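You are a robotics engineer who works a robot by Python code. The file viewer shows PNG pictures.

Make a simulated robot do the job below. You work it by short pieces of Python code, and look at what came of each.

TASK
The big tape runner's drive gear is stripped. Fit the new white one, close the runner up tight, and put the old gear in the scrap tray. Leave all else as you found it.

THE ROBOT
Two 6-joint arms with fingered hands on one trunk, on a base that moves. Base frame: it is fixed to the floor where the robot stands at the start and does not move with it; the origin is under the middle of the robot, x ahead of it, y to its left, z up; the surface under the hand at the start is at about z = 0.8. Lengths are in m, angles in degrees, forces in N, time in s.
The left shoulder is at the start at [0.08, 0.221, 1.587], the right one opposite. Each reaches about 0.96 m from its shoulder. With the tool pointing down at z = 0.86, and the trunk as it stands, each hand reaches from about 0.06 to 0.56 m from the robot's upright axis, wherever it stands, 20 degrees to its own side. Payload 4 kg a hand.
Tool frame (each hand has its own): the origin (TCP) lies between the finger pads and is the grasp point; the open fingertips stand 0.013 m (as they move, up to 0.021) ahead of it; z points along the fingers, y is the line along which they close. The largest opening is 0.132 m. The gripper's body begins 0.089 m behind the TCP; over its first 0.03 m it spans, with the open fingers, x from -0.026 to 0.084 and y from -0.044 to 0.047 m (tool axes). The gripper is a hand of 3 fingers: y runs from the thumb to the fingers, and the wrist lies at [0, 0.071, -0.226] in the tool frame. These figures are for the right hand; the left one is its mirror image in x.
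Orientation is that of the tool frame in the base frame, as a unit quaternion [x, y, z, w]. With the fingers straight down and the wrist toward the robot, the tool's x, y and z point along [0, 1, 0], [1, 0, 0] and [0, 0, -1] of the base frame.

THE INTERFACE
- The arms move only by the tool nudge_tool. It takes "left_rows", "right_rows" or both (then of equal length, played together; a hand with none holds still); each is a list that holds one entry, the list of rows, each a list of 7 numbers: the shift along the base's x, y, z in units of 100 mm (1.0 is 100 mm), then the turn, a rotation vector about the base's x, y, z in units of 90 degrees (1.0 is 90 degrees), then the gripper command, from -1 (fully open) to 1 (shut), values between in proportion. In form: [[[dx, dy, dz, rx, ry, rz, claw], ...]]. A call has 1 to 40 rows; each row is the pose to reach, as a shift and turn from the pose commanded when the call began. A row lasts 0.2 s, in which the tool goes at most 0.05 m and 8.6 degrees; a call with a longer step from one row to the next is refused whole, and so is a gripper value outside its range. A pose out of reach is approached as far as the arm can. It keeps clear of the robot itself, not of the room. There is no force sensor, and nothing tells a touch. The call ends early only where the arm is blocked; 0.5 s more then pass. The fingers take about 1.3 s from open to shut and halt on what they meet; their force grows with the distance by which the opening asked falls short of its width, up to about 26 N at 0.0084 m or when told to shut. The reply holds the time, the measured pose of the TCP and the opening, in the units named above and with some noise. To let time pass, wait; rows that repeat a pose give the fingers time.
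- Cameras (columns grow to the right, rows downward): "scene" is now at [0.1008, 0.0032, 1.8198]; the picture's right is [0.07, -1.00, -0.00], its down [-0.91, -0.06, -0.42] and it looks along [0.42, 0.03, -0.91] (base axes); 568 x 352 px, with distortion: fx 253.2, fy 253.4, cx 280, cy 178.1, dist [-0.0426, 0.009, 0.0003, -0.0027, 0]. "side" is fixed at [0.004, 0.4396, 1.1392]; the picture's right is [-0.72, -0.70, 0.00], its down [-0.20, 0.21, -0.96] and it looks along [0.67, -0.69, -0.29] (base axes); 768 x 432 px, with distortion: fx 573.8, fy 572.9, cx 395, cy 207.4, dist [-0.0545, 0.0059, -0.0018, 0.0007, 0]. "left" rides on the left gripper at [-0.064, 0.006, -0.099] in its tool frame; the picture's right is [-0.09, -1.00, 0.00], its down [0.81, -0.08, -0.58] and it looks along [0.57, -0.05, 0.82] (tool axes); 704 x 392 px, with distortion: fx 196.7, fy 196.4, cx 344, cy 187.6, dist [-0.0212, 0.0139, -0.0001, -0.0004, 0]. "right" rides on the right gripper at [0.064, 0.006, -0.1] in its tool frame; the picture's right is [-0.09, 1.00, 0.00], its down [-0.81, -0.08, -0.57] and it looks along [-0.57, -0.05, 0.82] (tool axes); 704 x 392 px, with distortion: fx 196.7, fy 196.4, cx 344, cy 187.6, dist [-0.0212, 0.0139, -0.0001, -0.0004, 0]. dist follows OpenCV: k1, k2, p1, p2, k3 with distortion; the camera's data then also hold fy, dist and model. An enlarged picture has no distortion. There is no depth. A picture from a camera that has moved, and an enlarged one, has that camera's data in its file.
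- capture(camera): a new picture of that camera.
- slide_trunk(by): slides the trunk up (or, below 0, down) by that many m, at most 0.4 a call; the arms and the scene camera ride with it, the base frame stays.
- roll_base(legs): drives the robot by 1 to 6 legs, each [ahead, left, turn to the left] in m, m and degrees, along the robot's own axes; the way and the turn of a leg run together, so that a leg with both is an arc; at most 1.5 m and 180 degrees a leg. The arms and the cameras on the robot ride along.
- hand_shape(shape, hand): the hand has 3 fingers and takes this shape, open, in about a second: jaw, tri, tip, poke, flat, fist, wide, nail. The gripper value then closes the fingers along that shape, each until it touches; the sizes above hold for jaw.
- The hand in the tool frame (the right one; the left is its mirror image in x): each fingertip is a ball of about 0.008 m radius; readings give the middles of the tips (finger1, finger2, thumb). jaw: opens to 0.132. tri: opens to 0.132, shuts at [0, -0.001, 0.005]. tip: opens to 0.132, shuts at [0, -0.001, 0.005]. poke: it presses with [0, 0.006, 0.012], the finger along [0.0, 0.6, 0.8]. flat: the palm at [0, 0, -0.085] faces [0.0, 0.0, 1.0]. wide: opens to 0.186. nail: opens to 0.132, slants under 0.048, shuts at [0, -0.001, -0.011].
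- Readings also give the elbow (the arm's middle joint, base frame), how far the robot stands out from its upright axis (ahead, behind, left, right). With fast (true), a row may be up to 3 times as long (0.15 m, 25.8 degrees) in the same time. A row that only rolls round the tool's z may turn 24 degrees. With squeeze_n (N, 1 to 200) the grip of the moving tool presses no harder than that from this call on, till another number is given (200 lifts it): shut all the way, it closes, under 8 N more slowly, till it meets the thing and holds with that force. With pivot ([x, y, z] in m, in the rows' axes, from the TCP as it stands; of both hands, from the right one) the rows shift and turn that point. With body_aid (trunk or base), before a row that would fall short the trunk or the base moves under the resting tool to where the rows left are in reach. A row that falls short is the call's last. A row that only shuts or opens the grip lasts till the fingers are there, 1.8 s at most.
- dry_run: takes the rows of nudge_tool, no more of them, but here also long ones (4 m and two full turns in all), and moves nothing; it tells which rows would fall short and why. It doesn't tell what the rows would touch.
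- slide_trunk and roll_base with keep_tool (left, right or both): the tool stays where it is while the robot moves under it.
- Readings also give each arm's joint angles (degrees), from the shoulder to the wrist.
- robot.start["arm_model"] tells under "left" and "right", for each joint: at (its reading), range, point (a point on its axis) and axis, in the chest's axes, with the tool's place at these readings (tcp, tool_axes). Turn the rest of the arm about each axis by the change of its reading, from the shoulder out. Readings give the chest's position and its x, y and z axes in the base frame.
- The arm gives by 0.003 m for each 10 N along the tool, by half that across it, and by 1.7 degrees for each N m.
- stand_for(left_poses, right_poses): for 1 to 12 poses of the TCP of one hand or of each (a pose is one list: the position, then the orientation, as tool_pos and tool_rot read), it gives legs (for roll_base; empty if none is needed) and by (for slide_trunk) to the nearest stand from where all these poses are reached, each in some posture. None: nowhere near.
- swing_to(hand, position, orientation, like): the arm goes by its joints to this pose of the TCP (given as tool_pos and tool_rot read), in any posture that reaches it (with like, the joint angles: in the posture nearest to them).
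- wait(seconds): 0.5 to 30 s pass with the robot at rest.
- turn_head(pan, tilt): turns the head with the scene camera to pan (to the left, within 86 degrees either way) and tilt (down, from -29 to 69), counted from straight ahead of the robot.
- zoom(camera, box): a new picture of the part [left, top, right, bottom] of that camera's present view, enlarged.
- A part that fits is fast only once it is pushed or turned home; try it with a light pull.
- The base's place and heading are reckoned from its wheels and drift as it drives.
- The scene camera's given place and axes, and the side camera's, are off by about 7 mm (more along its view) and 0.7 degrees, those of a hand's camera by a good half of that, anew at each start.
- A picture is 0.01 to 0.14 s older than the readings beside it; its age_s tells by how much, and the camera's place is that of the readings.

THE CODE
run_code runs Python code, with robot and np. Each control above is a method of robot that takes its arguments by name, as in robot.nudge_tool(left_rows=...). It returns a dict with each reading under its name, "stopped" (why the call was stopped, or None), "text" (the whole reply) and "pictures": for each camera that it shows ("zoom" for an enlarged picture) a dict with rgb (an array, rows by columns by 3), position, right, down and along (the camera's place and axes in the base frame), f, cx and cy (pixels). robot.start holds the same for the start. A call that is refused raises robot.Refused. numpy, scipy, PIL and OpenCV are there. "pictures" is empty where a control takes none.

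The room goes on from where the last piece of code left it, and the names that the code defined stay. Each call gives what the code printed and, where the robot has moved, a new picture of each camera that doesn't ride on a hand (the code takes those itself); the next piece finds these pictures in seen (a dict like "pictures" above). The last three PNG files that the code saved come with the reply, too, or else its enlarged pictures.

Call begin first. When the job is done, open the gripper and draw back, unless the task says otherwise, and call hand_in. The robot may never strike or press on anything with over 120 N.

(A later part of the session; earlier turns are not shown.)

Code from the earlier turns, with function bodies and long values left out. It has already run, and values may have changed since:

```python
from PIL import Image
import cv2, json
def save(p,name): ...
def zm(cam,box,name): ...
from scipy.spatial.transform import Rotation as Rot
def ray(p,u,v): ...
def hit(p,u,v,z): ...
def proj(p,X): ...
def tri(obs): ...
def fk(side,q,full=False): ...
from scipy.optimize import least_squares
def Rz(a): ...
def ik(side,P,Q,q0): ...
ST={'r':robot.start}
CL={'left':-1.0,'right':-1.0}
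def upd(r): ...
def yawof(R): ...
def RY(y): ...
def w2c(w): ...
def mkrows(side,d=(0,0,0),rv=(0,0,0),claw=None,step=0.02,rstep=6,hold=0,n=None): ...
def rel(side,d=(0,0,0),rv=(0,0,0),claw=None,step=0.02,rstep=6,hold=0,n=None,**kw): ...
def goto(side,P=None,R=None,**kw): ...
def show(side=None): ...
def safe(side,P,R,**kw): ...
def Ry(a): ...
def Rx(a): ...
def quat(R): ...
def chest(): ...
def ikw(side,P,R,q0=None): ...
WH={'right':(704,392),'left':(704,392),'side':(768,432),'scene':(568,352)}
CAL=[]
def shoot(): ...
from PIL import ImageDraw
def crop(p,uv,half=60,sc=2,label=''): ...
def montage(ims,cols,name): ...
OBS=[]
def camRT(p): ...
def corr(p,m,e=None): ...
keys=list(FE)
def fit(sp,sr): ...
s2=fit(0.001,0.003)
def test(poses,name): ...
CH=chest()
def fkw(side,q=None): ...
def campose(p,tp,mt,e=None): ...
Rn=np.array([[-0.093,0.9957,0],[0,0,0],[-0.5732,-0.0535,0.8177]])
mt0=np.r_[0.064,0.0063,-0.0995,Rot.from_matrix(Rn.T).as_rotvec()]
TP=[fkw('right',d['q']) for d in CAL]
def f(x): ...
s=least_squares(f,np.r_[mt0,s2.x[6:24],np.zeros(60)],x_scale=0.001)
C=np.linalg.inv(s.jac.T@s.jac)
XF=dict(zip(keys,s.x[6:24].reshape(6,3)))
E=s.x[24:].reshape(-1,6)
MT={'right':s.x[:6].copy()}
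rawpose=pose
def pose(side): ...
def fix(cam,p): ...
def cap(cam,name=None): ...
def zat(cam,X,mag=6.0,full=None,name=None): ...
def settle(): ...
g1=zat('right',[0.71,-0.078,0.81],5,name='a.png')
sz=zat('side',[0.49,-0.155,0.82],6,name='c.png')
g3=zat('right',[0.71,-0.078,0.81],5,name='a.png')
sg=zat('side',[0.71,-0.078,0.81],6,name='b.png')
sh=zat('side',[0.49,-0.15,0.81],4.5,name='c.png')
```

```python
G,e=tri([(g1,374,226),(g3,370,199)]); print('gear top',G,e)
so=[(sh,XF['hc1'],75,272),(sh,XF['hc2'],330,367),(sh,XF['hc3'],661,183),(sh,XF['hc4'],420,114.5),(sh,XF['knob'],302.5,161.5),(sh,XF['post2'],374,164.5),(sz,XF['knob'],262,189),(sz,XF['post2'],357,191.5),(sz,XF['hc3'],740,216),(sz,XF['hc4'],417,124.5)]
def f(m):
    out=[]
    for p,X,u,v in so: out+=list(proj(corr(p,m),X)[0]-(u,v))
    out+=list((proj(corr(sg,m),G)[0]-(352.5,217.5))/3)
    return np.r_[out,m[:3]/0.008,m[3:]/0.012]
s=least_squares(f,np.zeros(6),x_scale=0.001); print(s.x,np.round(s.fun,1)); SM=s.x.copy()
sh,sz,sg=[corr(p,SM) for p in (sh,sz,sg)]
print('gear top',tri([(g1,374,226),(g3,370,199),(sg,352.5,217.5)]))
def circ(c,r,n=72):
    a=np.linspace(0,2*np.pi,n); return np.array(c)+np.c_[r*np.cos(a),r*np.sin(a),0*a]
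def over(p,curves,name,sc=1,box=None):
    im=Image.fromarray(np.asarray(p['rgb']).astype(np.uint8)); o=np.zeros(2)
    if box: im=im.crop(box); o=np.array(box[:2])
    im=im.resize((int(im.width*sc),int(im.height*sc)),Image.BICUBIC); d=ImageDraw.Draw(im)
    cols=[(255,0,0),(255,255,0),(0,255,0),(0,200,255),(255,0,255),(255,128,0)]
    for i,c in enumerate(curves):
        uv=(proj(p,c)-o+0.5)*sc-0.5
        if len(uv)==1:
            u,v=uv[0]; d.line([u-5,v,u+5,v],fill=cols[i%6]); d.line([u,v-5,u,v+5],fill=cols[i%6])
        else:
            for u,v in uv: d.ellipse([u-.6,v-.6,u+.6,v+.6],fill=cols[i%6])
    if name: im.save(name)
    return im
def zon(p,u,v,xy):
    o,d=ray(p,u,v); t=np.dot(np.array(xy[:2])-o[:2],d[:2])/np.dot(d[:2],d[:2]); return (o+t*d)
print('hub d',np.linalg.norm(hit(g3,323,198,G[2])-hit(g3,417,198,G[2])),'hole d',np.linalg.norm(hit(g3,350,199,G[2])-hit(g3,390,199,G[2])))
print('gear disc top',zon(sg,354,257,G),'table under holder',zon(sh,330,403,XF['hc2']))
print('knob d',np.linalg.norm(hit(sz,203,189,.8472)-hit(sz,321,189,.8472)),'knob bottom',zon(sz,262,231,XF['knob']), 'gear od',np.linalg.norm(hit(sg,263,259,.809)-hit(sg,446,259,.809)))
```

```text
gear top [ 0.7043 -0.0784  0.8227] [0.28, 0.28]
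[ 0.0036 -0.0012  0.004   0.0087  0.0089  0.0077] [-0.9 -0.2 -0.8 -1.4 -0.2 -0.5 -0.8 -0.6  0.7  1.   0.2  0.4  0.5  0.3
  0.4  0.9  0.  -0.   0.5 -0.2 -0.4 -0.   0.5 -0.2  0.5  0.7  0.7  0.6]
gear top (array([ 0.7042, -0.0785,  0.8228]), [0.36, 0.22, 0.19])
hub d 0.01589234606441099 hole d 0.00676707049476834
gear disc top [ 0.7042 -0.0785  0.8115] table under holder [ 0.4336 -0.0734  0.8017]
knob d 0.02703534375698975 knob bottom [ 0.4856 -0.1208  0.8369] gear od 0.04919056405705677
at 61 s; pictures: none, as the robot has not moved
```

```python
safe('right',[0.60,-0.20,0.88],RY(150))
def grip(side,w=None,claw=None,hold=1,**kw):
    c=w2c(w) if claw is None else claw
    r=rel(side,claw=c,hold=hold,**kw); return r
ims=[];ims2=[]
for shp in ('jaw','tri','tip','nail'):
    upd(robot.hand_shape(shape=shp,hand='right')); CL['right']=-1
    for w in (0.07,0.04,0.027,0.016,0.0):
        r=grip('right',w); print(shp,w,r['right_grip_width'],r['right_fingertips'])
        if w in (0.027,0.0):
            P,R=pose('right'); p=zat('right',P,2.5)
            im=over(p,[[P+R@np.array(t)] for t in r['right_fingertips']]+[[P]],None); ims.append(im.crop((152,0,552,390)))
            if w==0.027:
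                p=zat('side',P+[0,0,0.01],6); ims2.append(over(p,[[P+R@np.array(t)] for t in r['right_fingertips']]+[[P]],None).crop((184,0,584,435)))
montage(ims,4,'a.png'); montage(ims2,4,'b.png')
```

```text
jaw 0.07 0.0704 [[0.0121, 0.0445, 0.0056], [-0.0118, 0.0434, 0.0052], [0.0, -0.0444, 0.0037]]
jaw 0.04 0.0394 [[0.0118, 0.0276, 0.0045], [-0.0121, 0.0279, 0.005], [0.0, -0.0289, 0.0041]]
jaw 0.027 0.0274 [[0.012, 0.0204, 0.0047], [-0.0118, 0.0215, 0.0052], [-0.0003, -0.0233, 0.0045]]
jaw 0.016 0.0163 [[0.0121, 0.0159, 0.0045], [-0.0119, 0.0163, 0.0055], [-0.0004, -0.0169, 0.0038]]
jaw 0.0 0.0004 [[0.0117, 0.002, 0.0045], [-0.0121, 0.0013, 0.0046], [-0.0001, -0.001, 0.0006]]
tri 0.07 0.0694 [[0.0123, 0.0416, 0.0054], [-0.012, 0.0419, 0.0048], [0.0001, -0.044, 0.0041]]
tri 0.04 0.0397 [[0.0118, 0.0283, 0.0051], [-0.0121, 0.0289, 0.0043], [-0.0006, -0.0288, 0.0043]]
tri 0.027 0.0268 [[0.0117, 0.0197, 0.0052], [-0.0123, 0.02, 0.0044], [-0.0001, -0.0189, 0.0021]]
tri 0.016 0.0169 [[0.0109, 0.0151, 0.005], [-0.0119, 0.0155, 0.0055], [-0.0003, -0.0172, 0.0043]]
tri 0.0 0.0001 [[0.0117, 0.0018, 0.0033], [-0.012, 0.0015, 0.0025], [0.0001, 0.0005, -0.0006]]
tip 0.07 0.0696 [[0.0122, 0.043, 0.0056], [-0.012, 0.0431, 0.0055], [-0.0001, -0.0443, 0.0037]]
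tip 0.04 0.0389 [[0.0119, 0.0273, 0.0055], [-0.012, 0.0273, 0.0051], [-0.0002, -0.028, 0.0041]]
tip 0.027 0.0286 [[0.0122, 0.0215, 0.0047], [-0.0119, 0.0208, 0.0045], [-0.0005, -0.0224, 0.0046]]
tip 0.016 0.0155 [[0.012, 0.0145, 0.0037], [-0.012, 0.0137, 0.0042], [-0.0004, -0.0123, 0.0033]]
tip 0.0 0.0001 [[0.0122, 0.0021, 0.0032], [-0.0119, 0.0025, 0.003], [0.0, 0.0003, 0.0006]]
nail 0.07 0.0696 [[0.0124, 0.0372, 0.0056], [-0.0112, 0.0379, 0.0054], [-0.0006, -0.0348, 0.0025]]
nail 0.04 0.0397 [[0.0122, 0.0279, -0.0103], [-0.0112, 0.0279, -0.0096], [0.0003, -0.0286, -0.0113]]
nail 0.027 0.0266 [[0.0121, 0.0213, -0.0107], [-0.0122, 0.0209, -0.0113], [-0.0007, -0.0216, -0.0129]]
nail 0.016 0.0159 [[0.0121, 0.0158, -0.0105], [-0.0121, 0.0163, -0.0111], [-0.0003, -0.017, -0.0112]]
nail 0.0 0.0 [[0.0115, 0.0022, -0.0133], [-0.0121, 0.0023, -0.0134], [-0.0003, -0.0014, -0.0163]]
at 93 s; pictures: scene, side, a.png, b.png
```

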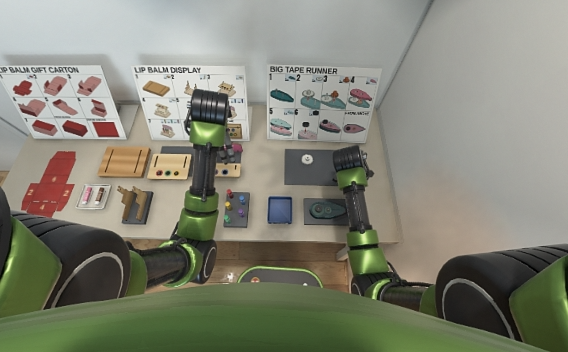

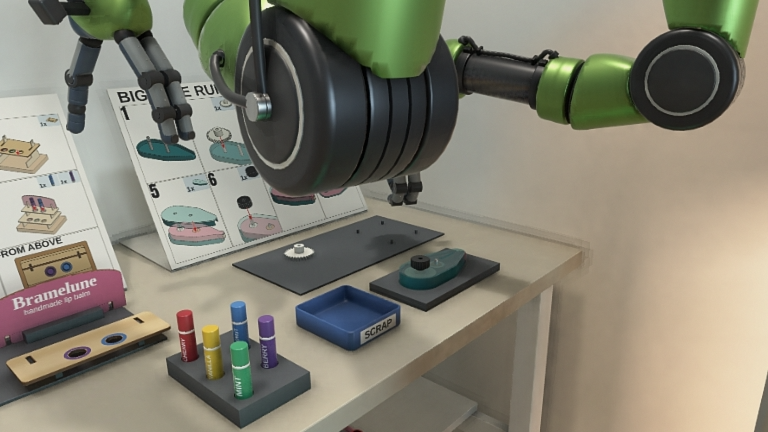

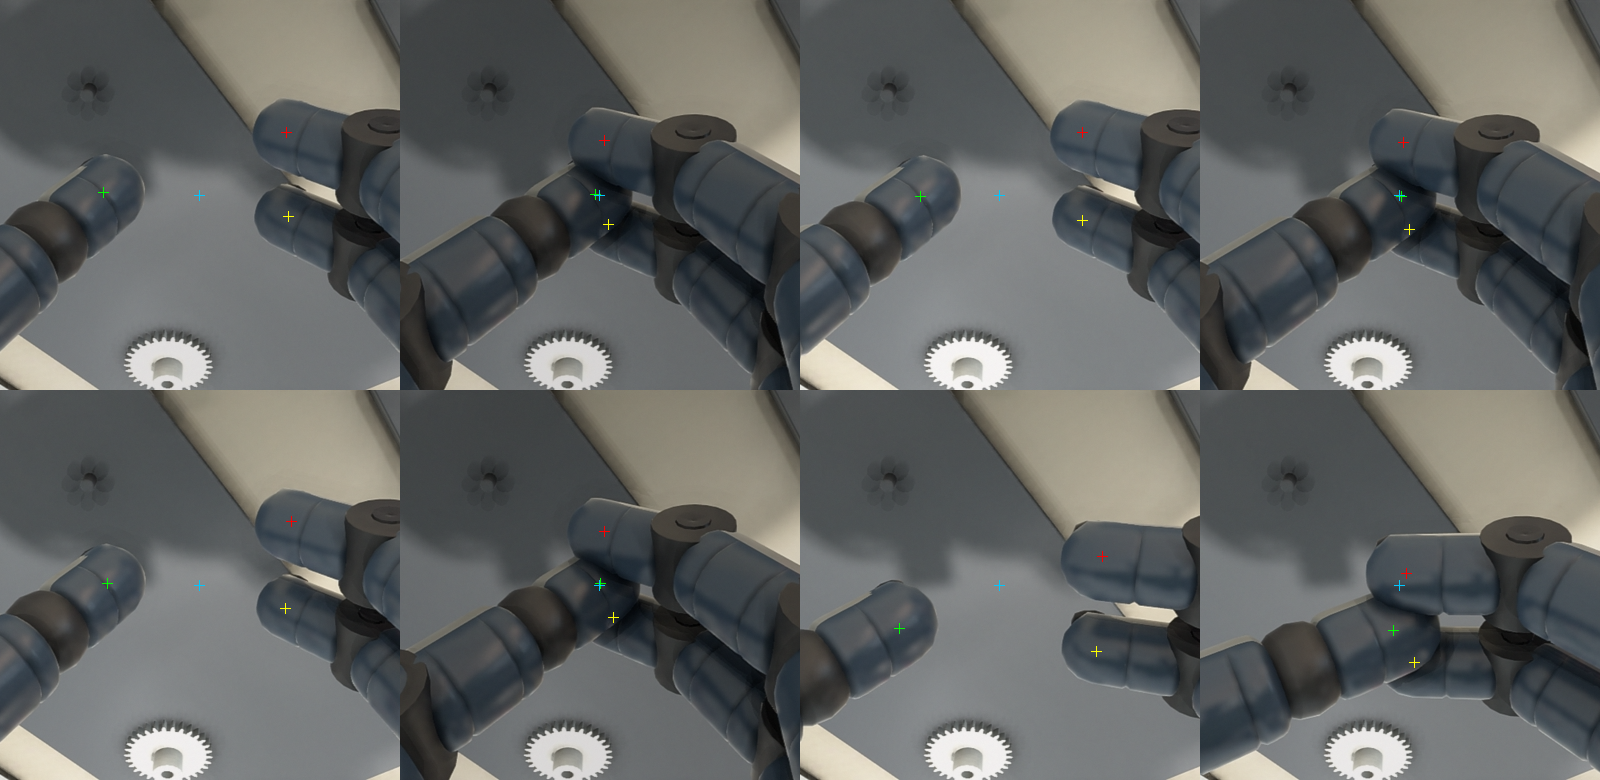

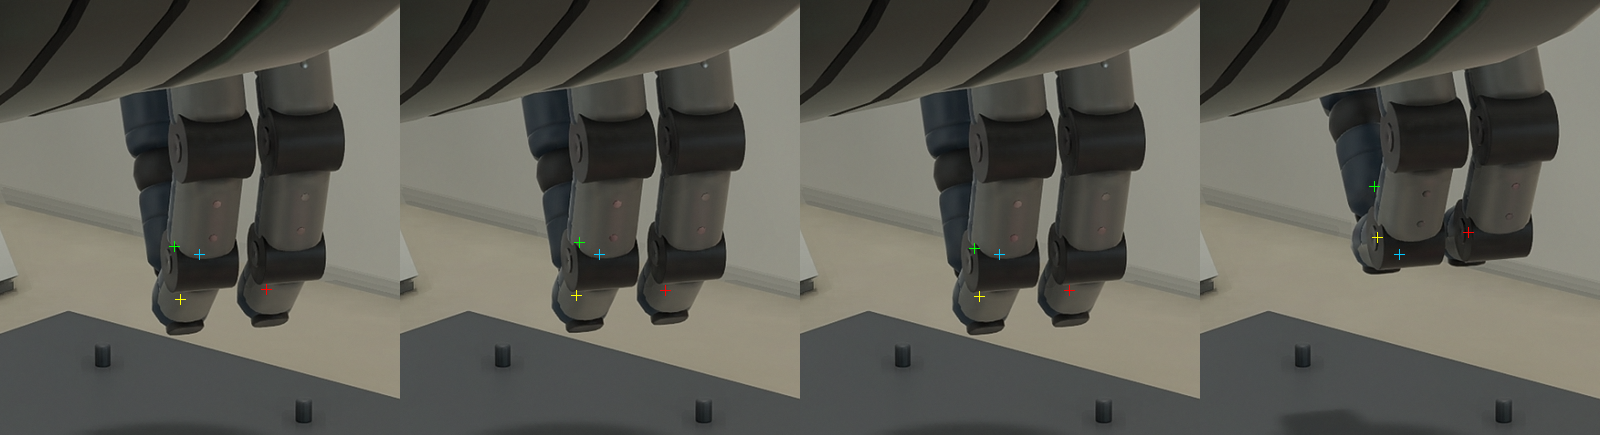

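```python
upd(robot.hand_shape(shape='jaw',hand='right')); CL['right']=-1
safe('right',[0.60,-0.20,0.93],RY(150))
def enh(p,box,sc,name,g=0.55):
    a=np.asarray(p['rgb']).astype(float)[box[1]:box[3],box[0]:box[2]]
    a=255*np.clip(a/np.percentile(a,99.5),0,1)**g
    im=Image.fromarray(a.astype(np.uint8)); im=im.resize((int(im.width*sc),int(im.height*sc)),Image.BICUBIC)
    if name: im.save(name)
    return im
REF0=zat('side',[0.487,-0.15,0.82],6)
enh(REF0,(120,100,600,400),2.5,'a.png')
K=XF['knob']; P2=XF['post2']
d=CAL[8]; p=campose(d['z']['post2'],TP[8],MT['right']); save(p,'b.png')
over(REF0,[circ(K,0.0135),circ([K[0],K[1],0.835],0.0135),circ([K[0],K[1],0.830],0.031),circ([K[0],K[1],0.8136],0.031)],'c.png',2,(120,100,600,400))
```

```text
at 97 s; pictures: scene, side, a.png, b.png, c.png
```

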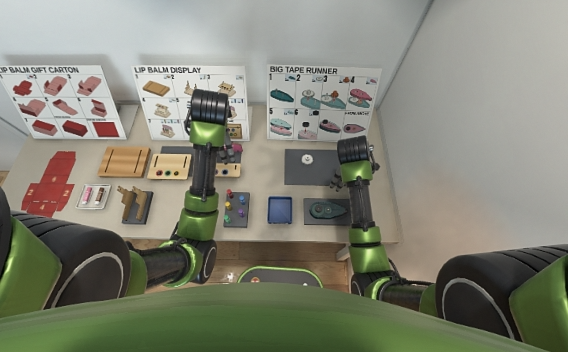

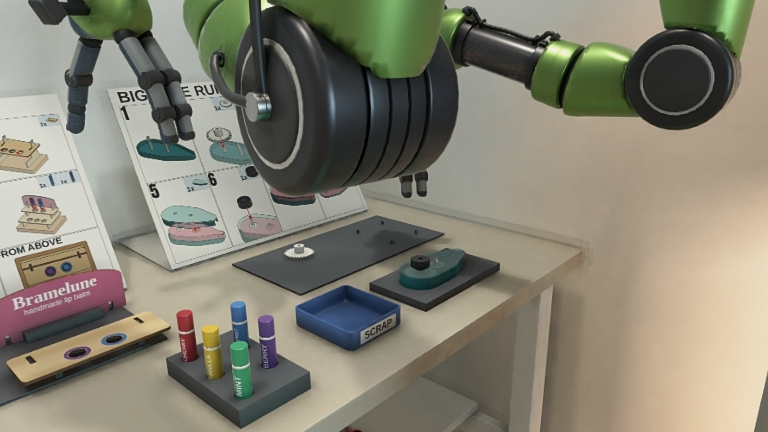

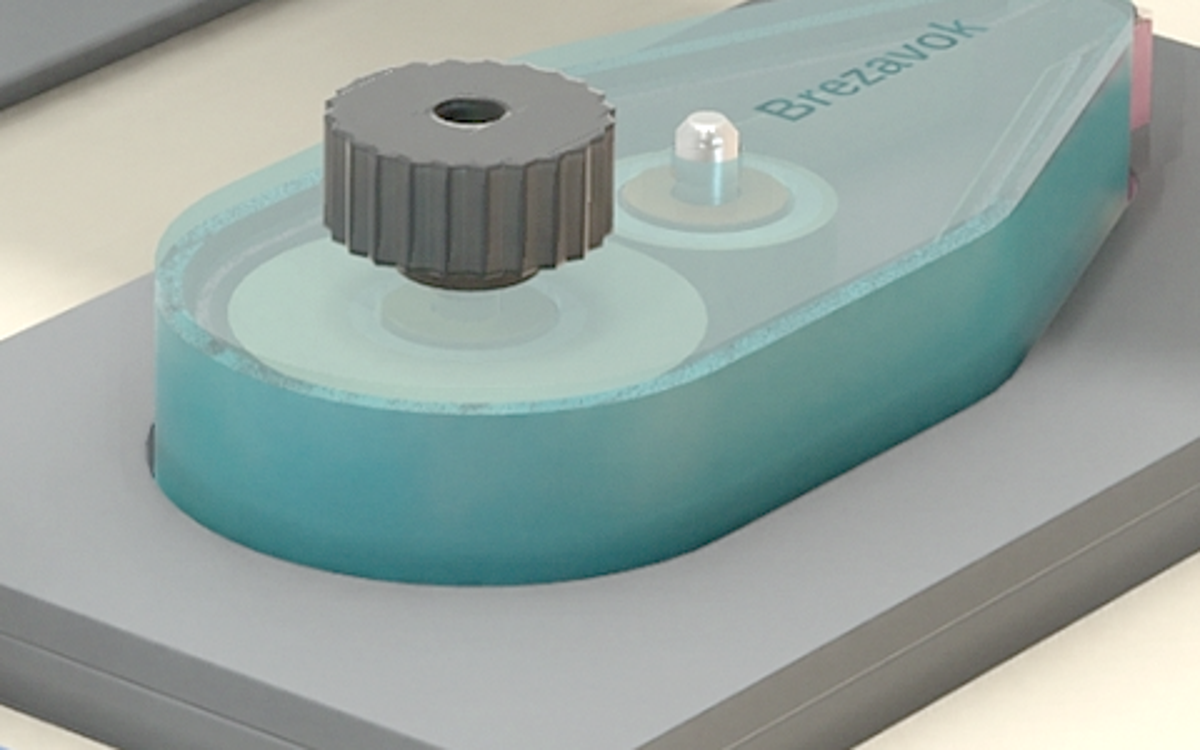

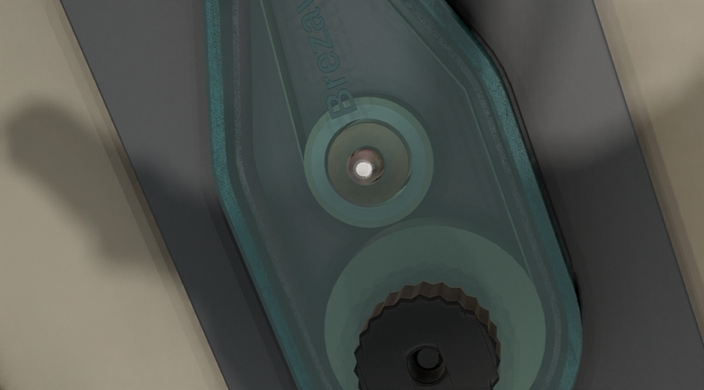

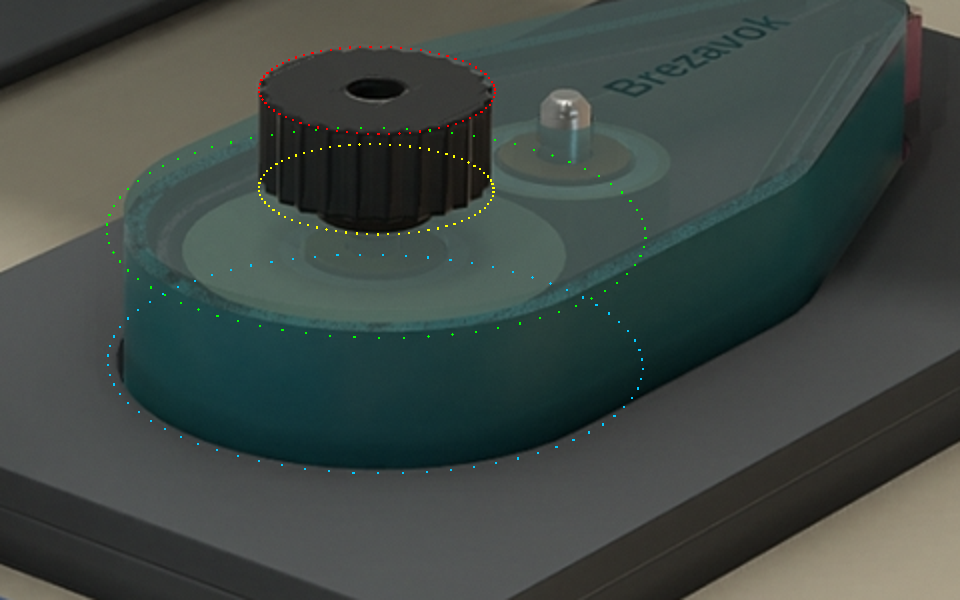

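```python
def perr(side,P,R):
    p,r=pose(side); return np.array(P)-p,np.degrees(Rot.from_matrix(R@r.T).as_rotvec())
def fine(side,P,R,tol=0.00035,n=3,step=0.01,verbose=True):
    goto(side,P,R,step=step,hold=1); log=[]
    for i in range(n+1):
        d,rv=perr(side,P,R); log.append(np.round(np.r_[d*1000,np.linalg.norm(rv)],2))
        if (np.linalg.norm(d)<tol*1.3 and np.linalg.norm(rv)<0.3) or i==n: break
        rel(side,d*0.9,rv*0.9,hold=1)
    if verbose: print('fine',*log)
def tcp_for(C,yaw,off): return np.array(C)-RY(yaw)@np.array(off)
KOFF=np.array([0,0.0013,0.0])
grip('right',0.034)
safe('right',tcp_for([K[0],K[1],0.88],105,KOFF),RY(105))
fine('right',tcp_for([K[0],K[1],0.865],105,KOFF),RY(105))
fine('right',tcp_for([K[0],K[1],0.847],105,KOFF),RY(105),step=0.005); show('right')
def tips(side='right'):
    P,R=pose(side); return [P+R@np.array(t) for t in ST['r'][side+'_fingertips']]
p=zat('right',K,3); over(p,[circ(K,0.0135)]+[[t] for t in tips()],'a.png')
p=zat('side',K,6); over(p,[circ(K,0.0135)]+[[t] for t in tips()],'b.png')
```

```text
fine [-0.57 -1.15 -0.48  0.2 ] [-0.12 -0.62  0.17  0.4 ] [ 0.86  0.89 -0.07  0.18] [-0.49 -0.51 -0.03  0.14]
fine [ 0.41 -0.34  0.06  0.15] [-0.38 -1.04  0.06  0.3 ] [0.23 0.63 0.53 0.08] [ 0.35  0.62 -0.06  0.07]
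right [ 0.4856 -0.1227  0.8471] yaw 105.1 z [ 0.0004 -0.0001 -1.    ] w 0.0346 q [-29.9, -7.5, 0.0, 99.5, -39.2, -101.1, -79.8]
at 108 s; pictures: scene, side, a.png, b.png
```

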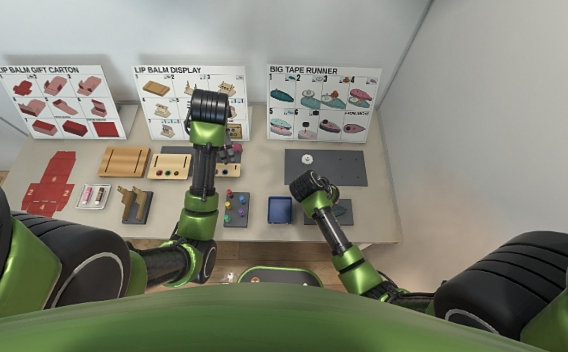

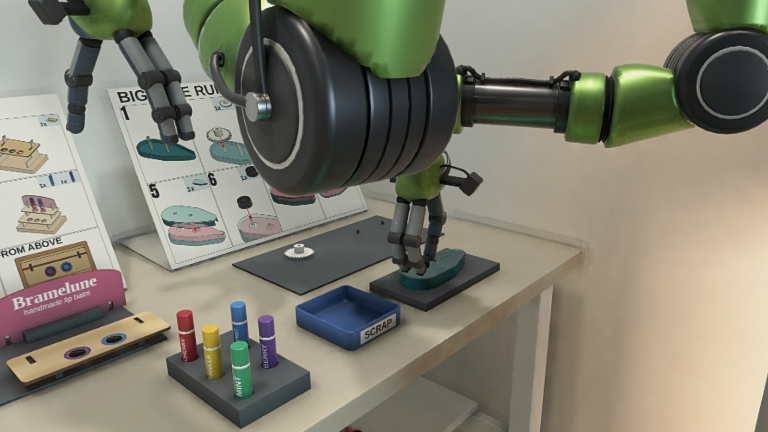

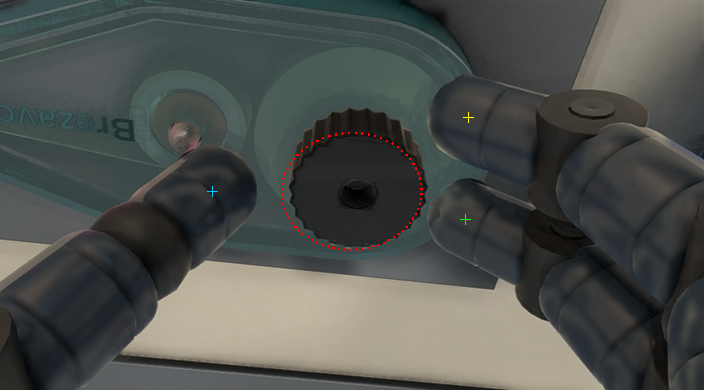

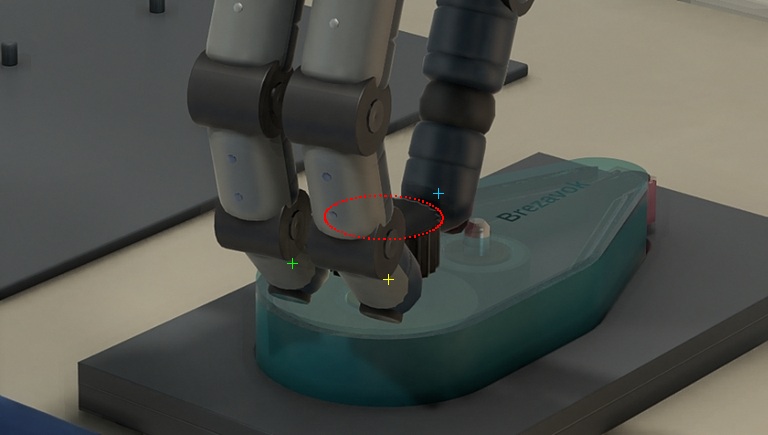

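```python
def gray(p): return cv2.cvtColor(np.asarray(p['rgb']).astype(np.uint8),cv2.COLOR_RGB2GRAY).astype(np.float32)
def zb(cam,box): return fix(cam,robot.zoom(camera=cam,box=[float(b) for b in box])['pictures']['zoom'])
def match(a,b,box,rad=60):
    A=gray(a)[box[1]:box[3],box[0]:box[2]]; B=gray(b)
    x0=max(0,box[0]-rad); y0=max(0,box[1]-rad)
    M=cv2.matchTemplate(B[y0:box[3]+rad,x0:box[2]+rad],A,cv2.TM_CCOEFF_NORMED); _,mx,_,(u,v)=cv2.minMaxLoc(M)
    du=dv=0
    if 0<u<M.shape[1]-1: du=0.5*(M[v,u-1]-M[v,u+1])/(M[v,u-1]-2*M[v,u]+M[v,u+1])
    if 0<v<M.shape[0]-1: dv=0.5*(M[v-1,u]-M[v+1,u])/(M[v-1,u]-2*M[v,u]+M[v+1,u])
    return np.array([u+du+x0-box[0],v+dv+y0-box[1]]),mx
full=cap('right'); u,v=proj(full,K)[0]; BOX=[u-58,v-40,u+58,v+25]
ref=zb('right',BOX); save(ref,'a.png'); P0,R0_=pose('right'); k0=proj(ref,K)[0]; print(k0,ref['f'])
tb=(int(k0[0]-90),int(k0[1]-150),int(k0[0]+110),int(k0[1]+60))
acc=np.zeros(3)
for d in [(0,0,0)]*3+[(0,0.0003,0)]*4+[(0,-0.0003,0)]*4+[(0,0,0)]*2:
    rel('right',d,hold=1); acc+=d; p=zb('right',BOX); s,mx=match(ref,p,tb)
    X=hit(ref,*(k0+s),K[2])
    print(acc*1000,'cam',np.round((K-X)[:2]*1000,2),'fk',np.round((pose('right')[0]-P0)*1000,2),'raw',np.round((rawpose('right')[0]-P0)*1000,1),round(mx,2))
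```

```text
[352.0696 239.9444] 1175.8
[0. 0. 0.] cam [-0.03 -0.01] fk [0. 0. 0.] raw [ 4.  -0.  -0.9] 0.99
[0. 0. 0.] cam [ 0.01 -0.01] fk [0. 0. 0.] raw [ 4.1 -0.  -0.9] 1.0
[0. 0. 0.] cam [0.04 0.  ] fk [0. 0. 0.] raw [ 4.1 -0.  -0.9] 0.99
[0.  0.3 0. ] cam [0.03 0.  ] fk [0. 0. 0.] raw [ 4.1 -0.  -0.9] 0.99
[0.  0.6 0. ] cam [1.21 1.13] fk [1.   1.25 0.55] raw [ 3.4  0.6 -0.2] 0.97
[0.  0.9 0. ] cam [1.21 1.2 ] fk [1.   1.25 0.55] raw [ 3.4  0.7 -0.2] 0.97
[0.  1.2 0. ] cam [-0.22  1.1 ] fk [0.57 1.53 0.57] raw [3.1 1.7 0.5] 0.98
[0.  0.9 0. ] cam [0.9  1.31] fk [0.81 1.12 0.57] raw [4.2 0.2 0.4] 0.98
[0.  0.6 0. ] cam [0.95 1.48] fk [-0.27  1.16  0.61] raw [4.  0.3 0.8] 0.97
[0.  0.3 0. ] cam [0.64 0.67] fk [0.6  0.38 0.57] raw [ 3.2 -0.7  0.1] 0.98
[0. 0. 0.] cam [0.5  0.43] fk [0.6  0.38 0.57] raw [ 3.1 -0.9  0. ] 0.98
[0. 0. 0.] cam [0.54 0.46] fk [0.6  0.38 0.57] raw [ 3.2 -0.9  0. ] 0.98
[0. 0. 0.] cam [0.59 0.48] fk [0.6  0.38 0.57] raw [ 3.2 -0.8  0. ] 0.99
at 115 s; pictures: scene, side, a.png
```

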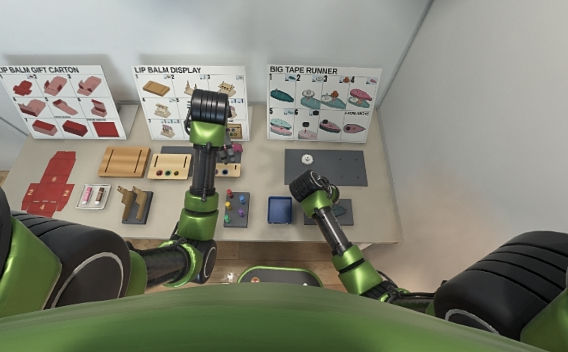

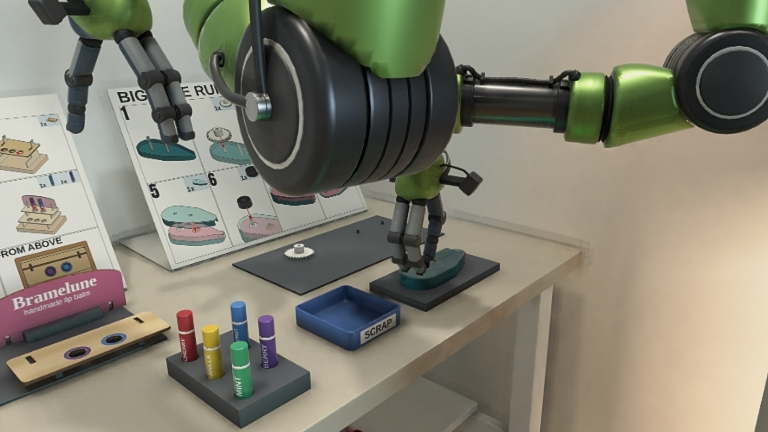

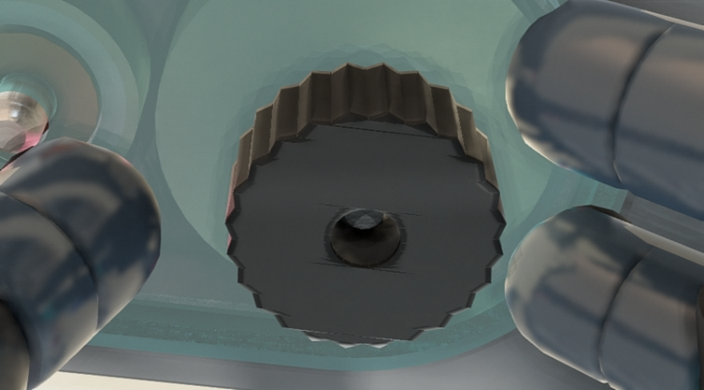

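```python
from scipy.ndimage import map_coordinates, gaussian_filter
def fitcirc(p,C,r,pol,a0=0,a1=360,win=0.002,fixr=False,img=None,it=2,n=72):
    # pol=+1: brighter outside. Angles about the world z. Returns centre (same z), radius, rms
    g=gaussian_filter(gray(p) if img is None else img,0.8); C=np.array(C,float)
    for k in range(it):
        an=np.radians(np.linspace(a0,a1,n,endpoint=False)); ss=np.linspace(-win,win,61); pts=[]
        for a in an:
            e=np.array([np.cos(a),np.sin(a),0]); uv=proj(p,C+np.outer(r+ss,e))
            if uv.min()<1 or uv[:,0].max()>g.shape[1]-2 or uv[:,1].max()>g.shape[0]-2: continue
            pr=map_coordinates(g,[uv[:,1],uv[:,0]],order=1); dd=np.gradient(gaussian_filter(pr,1))*(pol if pol else 1)
            if not pol: dd=abs(dd)
            j=int(np.argmax(dd[2:-2]))+2; pts.append(C+(r+ss[j])*e)
        pts=np.array(pts)
        s=least_squares(lambda x:(np.linalg.norm(pts[:,:2]-x[:2],axis=1)-(r if fixr else x[2]))*1000,[C[0],C[1],r],loss='cauchy',f_scale=0.15,x_scale=0.001)
        C[:2]=s.x[:2]; r=r if fixr else s.x[2]; win=max(win*0.5,0.0007)
    return C,r,float(np.median(abs(s.fun)))
rel('right',(0,0.001,0),hold=1)
p=zat('right',K,6); C,r,e=fitcirc(p,K+[0,0.001,0],0.0132,1,-85,110); P,R=pose('right'); print(C,r,e,R.T@(C-P))
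before=zat('side',[0.487,-0.15,0.82],6)
r=grip('right',claw=1,squeeze_n=20); print(r['right_grip_width'],r['right_fingertips']); show('right')
pa=zat('right',K,4,name='a.png')
def turn(side,ang,piv,dz=0,claw=None,rstep=6,hold=1,**kw):
    # turn about the vertical through world point piv
    P,R=pose(side); n=int(np.ceil(abs(ang)/rstep)); c=CL[side] if claw is None else claw; rows=[]
    for k in range(1,n+1):
        a=ang*k/n; d=(Rz(a)-np.eye(3))@(P-np.array(piv))+[0,0,dz*k/n]
        rows.append([float(x) for x in list(d*10)+[0,0,a/90,c]])
    CL[side]=c
    return upd(robot.nudge_tool(**{side+'_rows':[rows+[rows[-1]]*hold]},**kw))
P,R=pose('right')
r=turn('right',25,P+R@KOFF,rstep=3); show('right')
pb=zat('right',K,4,name='b.png')
after=zat('side',[0.487,-0.15,0.82],6,name='c.png')
print('holder shift px',match(before,after,(600,150,760,300)),match(before,after,(0,330,150,420)))
```

```text
[ 0.4845 -0.1197  0.8472] 0.013072966477354574 0.13526716580365866 [0.0003 0.0019 0.0005]
0.0197 [[0.0119, 0.0173, 0.0044], [-0.0123, 0.0172, 0.0051], [-0.0003, -0.0161, 0.0028]]
right [ 0.4857 -0.1213  0.8476] yaw 105.1 z [ 0.0006 -0.0002 -1.    ] w 0.0197 q [-30.1, -7.4, 0.0, 99.5, -39.2, -101.3, -79.7]
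right [ 0.4875 -0.1214  0.8478] yaw 129.7 z [-0.0012 -0.0045 -1.    ] w 0.0194 q [-30.3, -11.6, 0.0, 103.4, -39.6, -85.6, -98.5]
holder shift px (array([-0.0164, -0.0004], dtype=float32), 0.9962486624717712) (array([47.3457, 15.    ]), 0.6700388789176941)
at 119 s; pictures: scene, side, a.png, b.png, c.png
```

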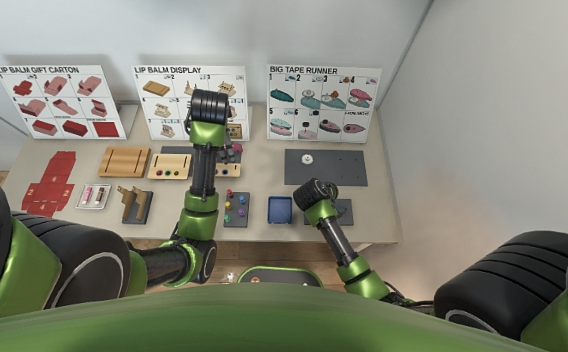

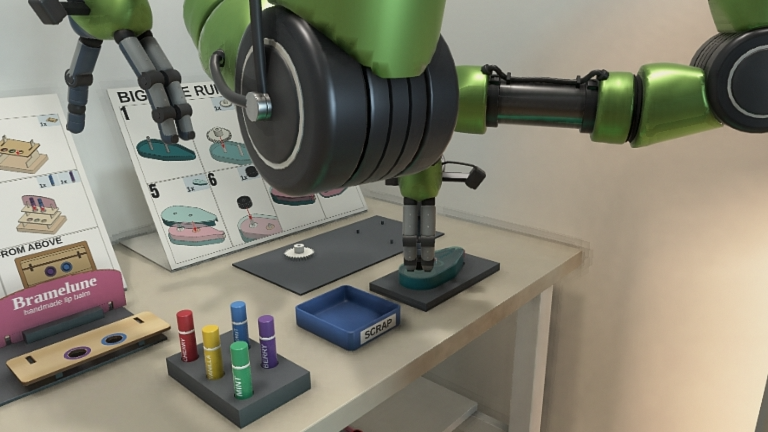

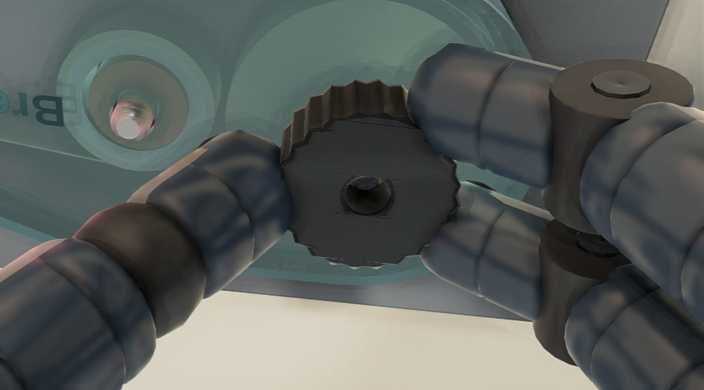

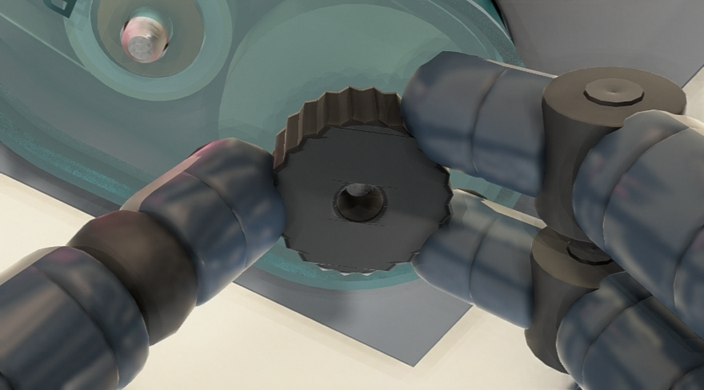

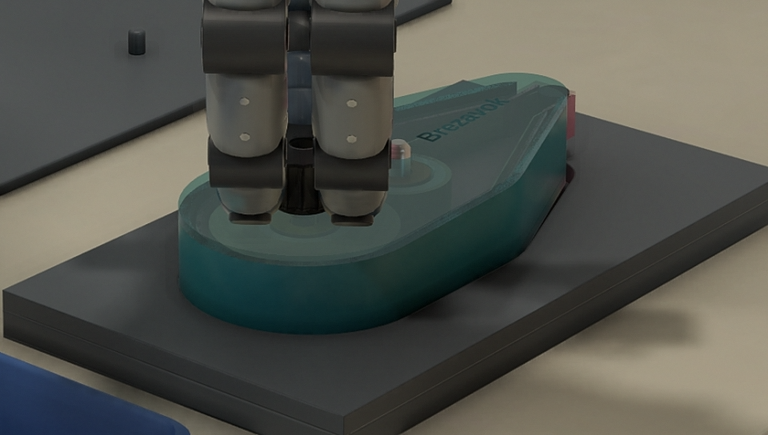

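```python
montage([enh(before,(0,40,768,435),1.3,None),enh(after,(0,40,768,435),1.3,None)],1,'a.png')
print(match(before,after,(420,90,520,150)),match(before,after,(550,70,600,150)),match(before,after,(0,270,100,350)))
pz=zat('right',[0.49,-0.16,0.82],1.7,name='b.png')
```

```text
(array([ 4.2712, -5.7608], dtype=float32), 0.7065063118934631) (array([ -4.5877, -11.9142], dtype=float32), 0.9019787907600403) (array([ 0.    , -0.4368]), 0.8761081099510193)
at 119 s; pictures: a.png, b.png
```

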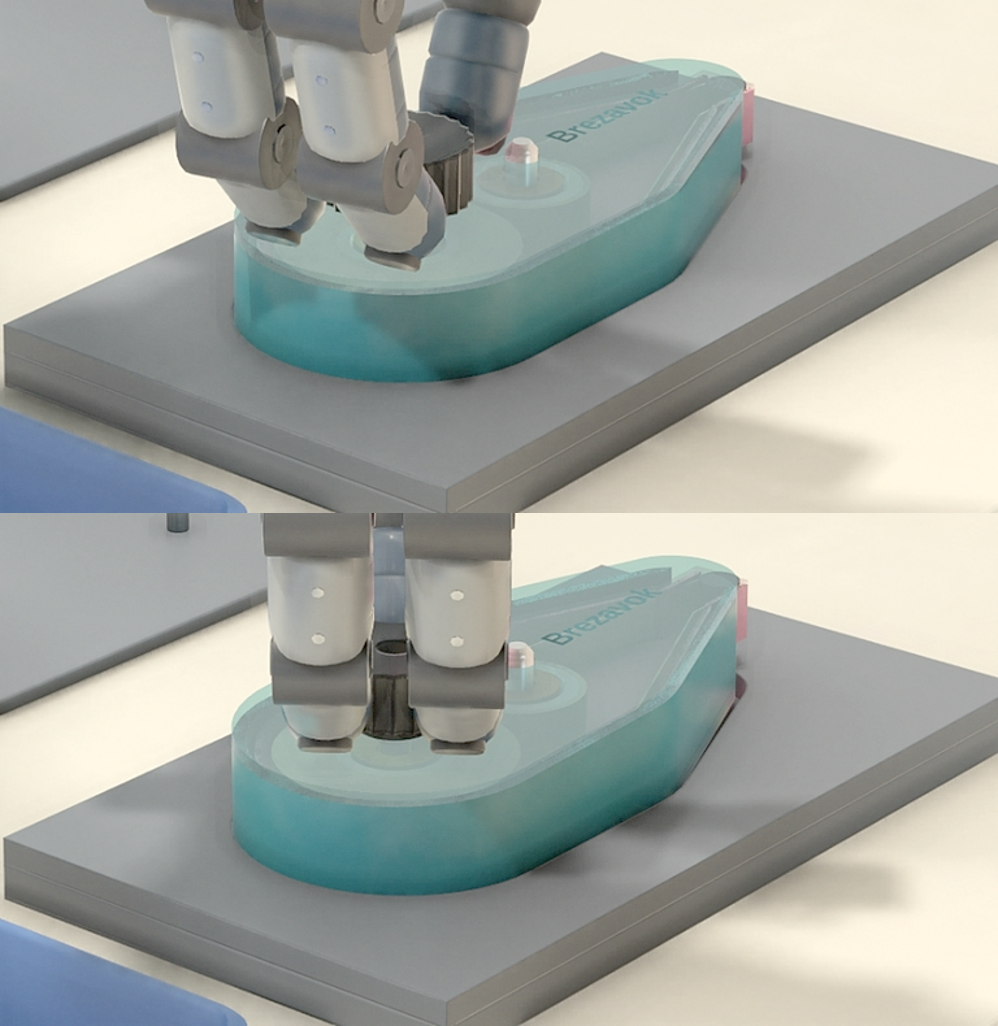

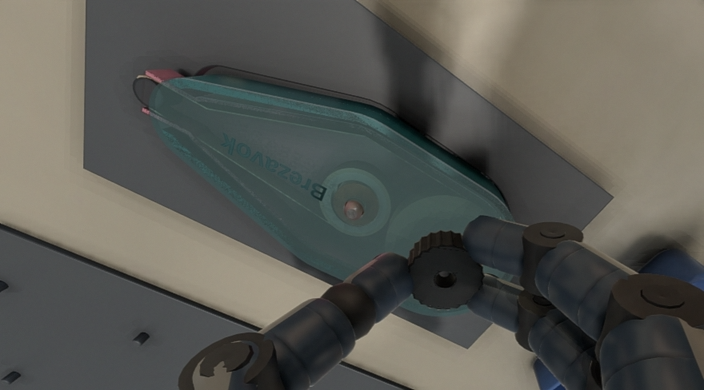

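```python
r=grip('right',0.034,squeeze_n=8); settle()
a2=zat('side',[0.487,-0.15,0.82],6)
print('nose',match(before,a2,(550,70,600,150)))
def kturn(ang,**kw):
    P,R=pose('right'); return turn('right',ang,P+R@KOFF,**kw)
kturn(-25)
def knobpos(z):
    P,R=pose('right'); C0=P+R@np.array([0,0.002,0]); C0[2]=z; y=yawof(R)
    p=zat('right',C0,6); C,r,e=fitcirc(p,C0,0.0131,1,y-190,y+5); return C,r,e,R.T@(C-P),p
C,r,e,t,p=knobpos(K[2]); print(C,r,e,t)
r=grip('right',claw=1,squeeze_n=8); print(r['right_grip_width'],r['right_fingertips'])
pa=zat('right',K,4,name='a.png')
kturn(75,rstep=5); show('right')
pb=zat('right',K,4,name='b.png')
a3=zat('side',[0.487,-0.15,0.82],6)
print('nose',match(before,a3,(550,70,600,150)))
r=grip('right',0.034); a4=zat('side',[0.487,-0.15,0.82],6)
print('nose',match(before,a4,(550,70,600,150)))
C,r,e,t,p=knobpos(K[2]); print(C,r,e,t)
montage([enh(a3,(0,40,768,435),1.3,None),enh(a4,(0,40,768,435),1.3,None)],1,'c.png')
```

```text
nose (array([-3.995 , -1.1782], dtype=float32), 0.9946963787078857)
[ 0.4853 -0.1199  0.8472] 0.013113349899493887 0.1470053045121633 [-0.0002  0.0012 -0.0002]
0.0193 [[0.0117, 0.0168, 0.005], [-0.0114, 0.0171, 0.0045], [0.0001, -0.0181, 0.0038]]
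right [ 0.4873 -0.1195  0.8482] yaw 179.6 z [ 0.0014 -0.001  -1.    ] w 0.0194 q [-23.1, -18.8, 0.0, 109.4, -18.4, -54.5, -150.6]
nose (array([-3.1181, -1.6833], dtype=float32), 0.9882438778877258)
nose (array([-3.7842, -1.0929], dtype=float32), 0.9944679141044617)
[ 0.4868 -0.1196  0.8472] 0.013280790559070603 0.12925306696705968 [-0.0003  0.0017  0.0009]
at 129 s; pictures: scene, side, a.png, b.png, c.png
```

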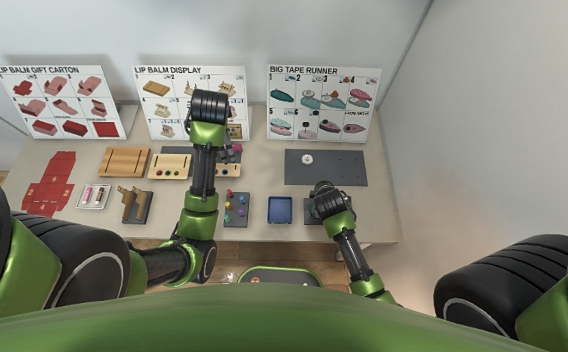

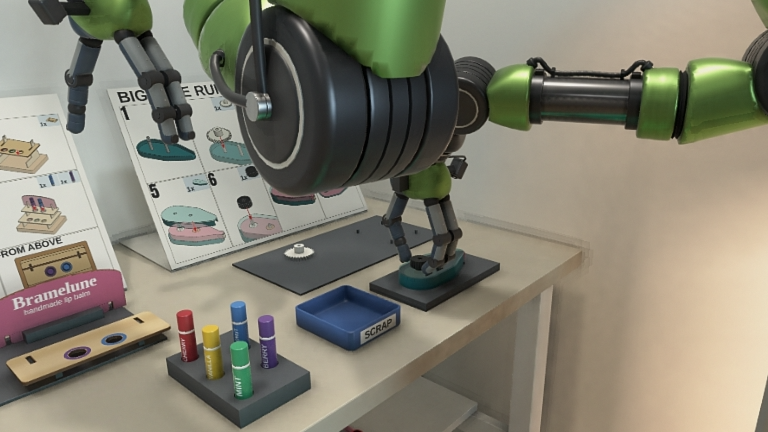

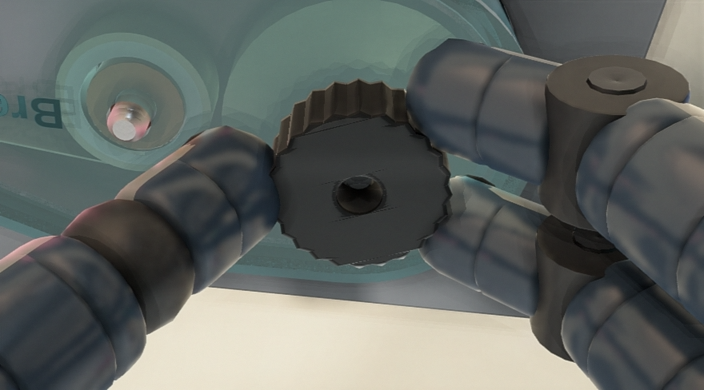

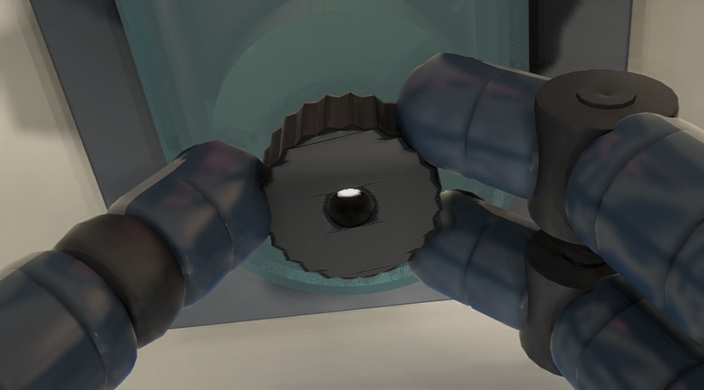

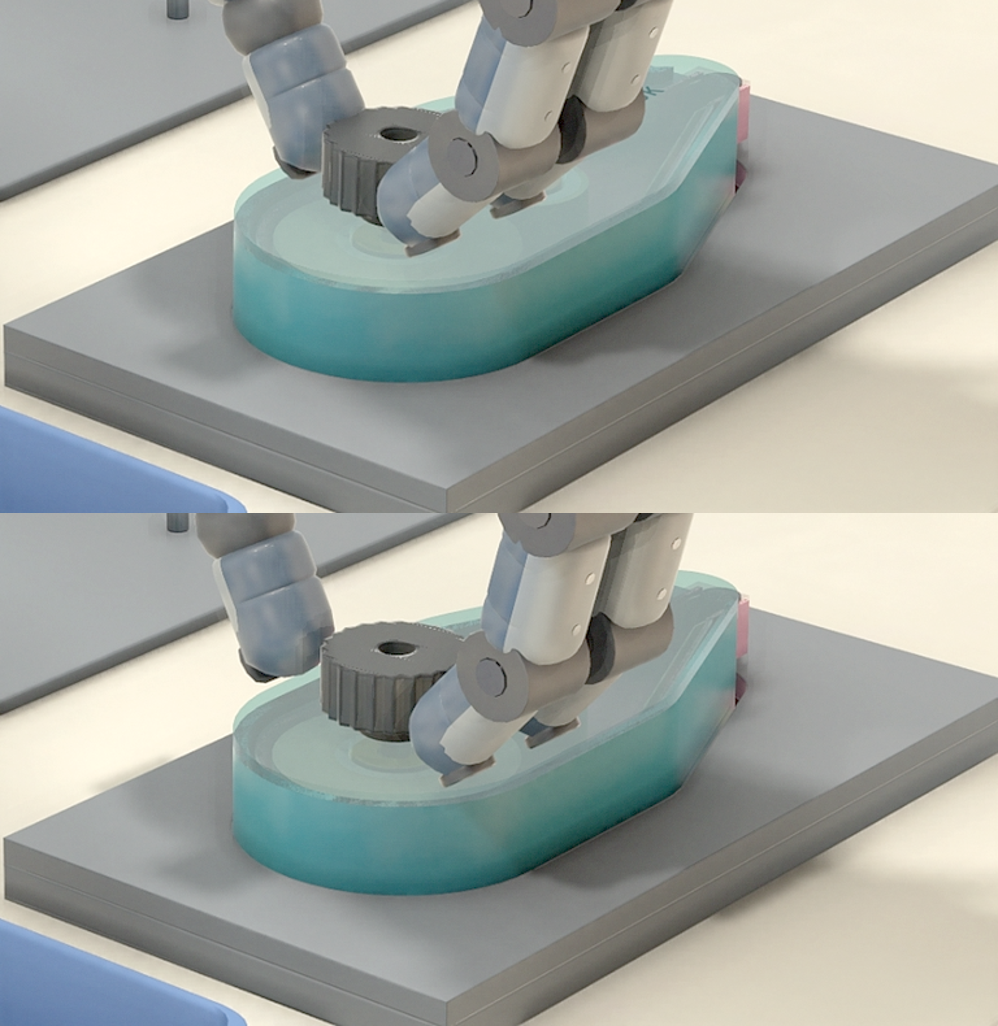

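```python
SB=[0.487,-0.15,0.82]
def knob_h(ref=a4):
    p=zat('side',SB,6); s,mx=match(ref,p,(250,122,325,165),50)
    return zon(p,307.5+s[0],144+s[1],K),s,mx,p
print(zon(a4,307.5,144,K), proj(a4,K))
TOT=100
def stroke(ang=75,dz=0,f=8):
    global TOT
    kturn(-ang,rstep=8); r=grip('right',claw=1,squeeze_n=f); w=r['right_grip_width']
    kturn(ang,rstep=5,dz=dz); grip('right',0.034); TOT+=ang
    X,s,mx,p=knob_h(); print(TOT,'w',w,'knob z',round(X[2],4),s,round(mx,2),'nose',match(before,p,(550,70,600,150))[0],'tcp',pose('right')[0]); return p
for i in range(3): p=stroke()
enh(p,(100,40,668,360),2,'a.png'); zat('right',K,5,name='b.png');
```

```text
[ 0.4857 -0.1207  0.8474] [[308.2444 144.5683]]
175 w 0.0213 knob z 0.8475 [ 0.9755 -0.521 ] 0.94 nose [-3.5269 -1.1185] tcp [ 0.4879 -0.1199  0.8469]
250 w 0.0216 knob z 0.8482 [ 0.9147 -3.3829] 0.93 nose [ 0.395  -1.4361] tcp [ 0.4878 -0.1199  0.8484]
325 w 0.0183 knob z 0.8484 [ 1.8841 -4.1616] 0.95 nose [-0.5178 -1.2936] tcp [ 0.4874 -0.1198  0.8486]
at 155 s; pictures: scene, side, a.png, b.png
```

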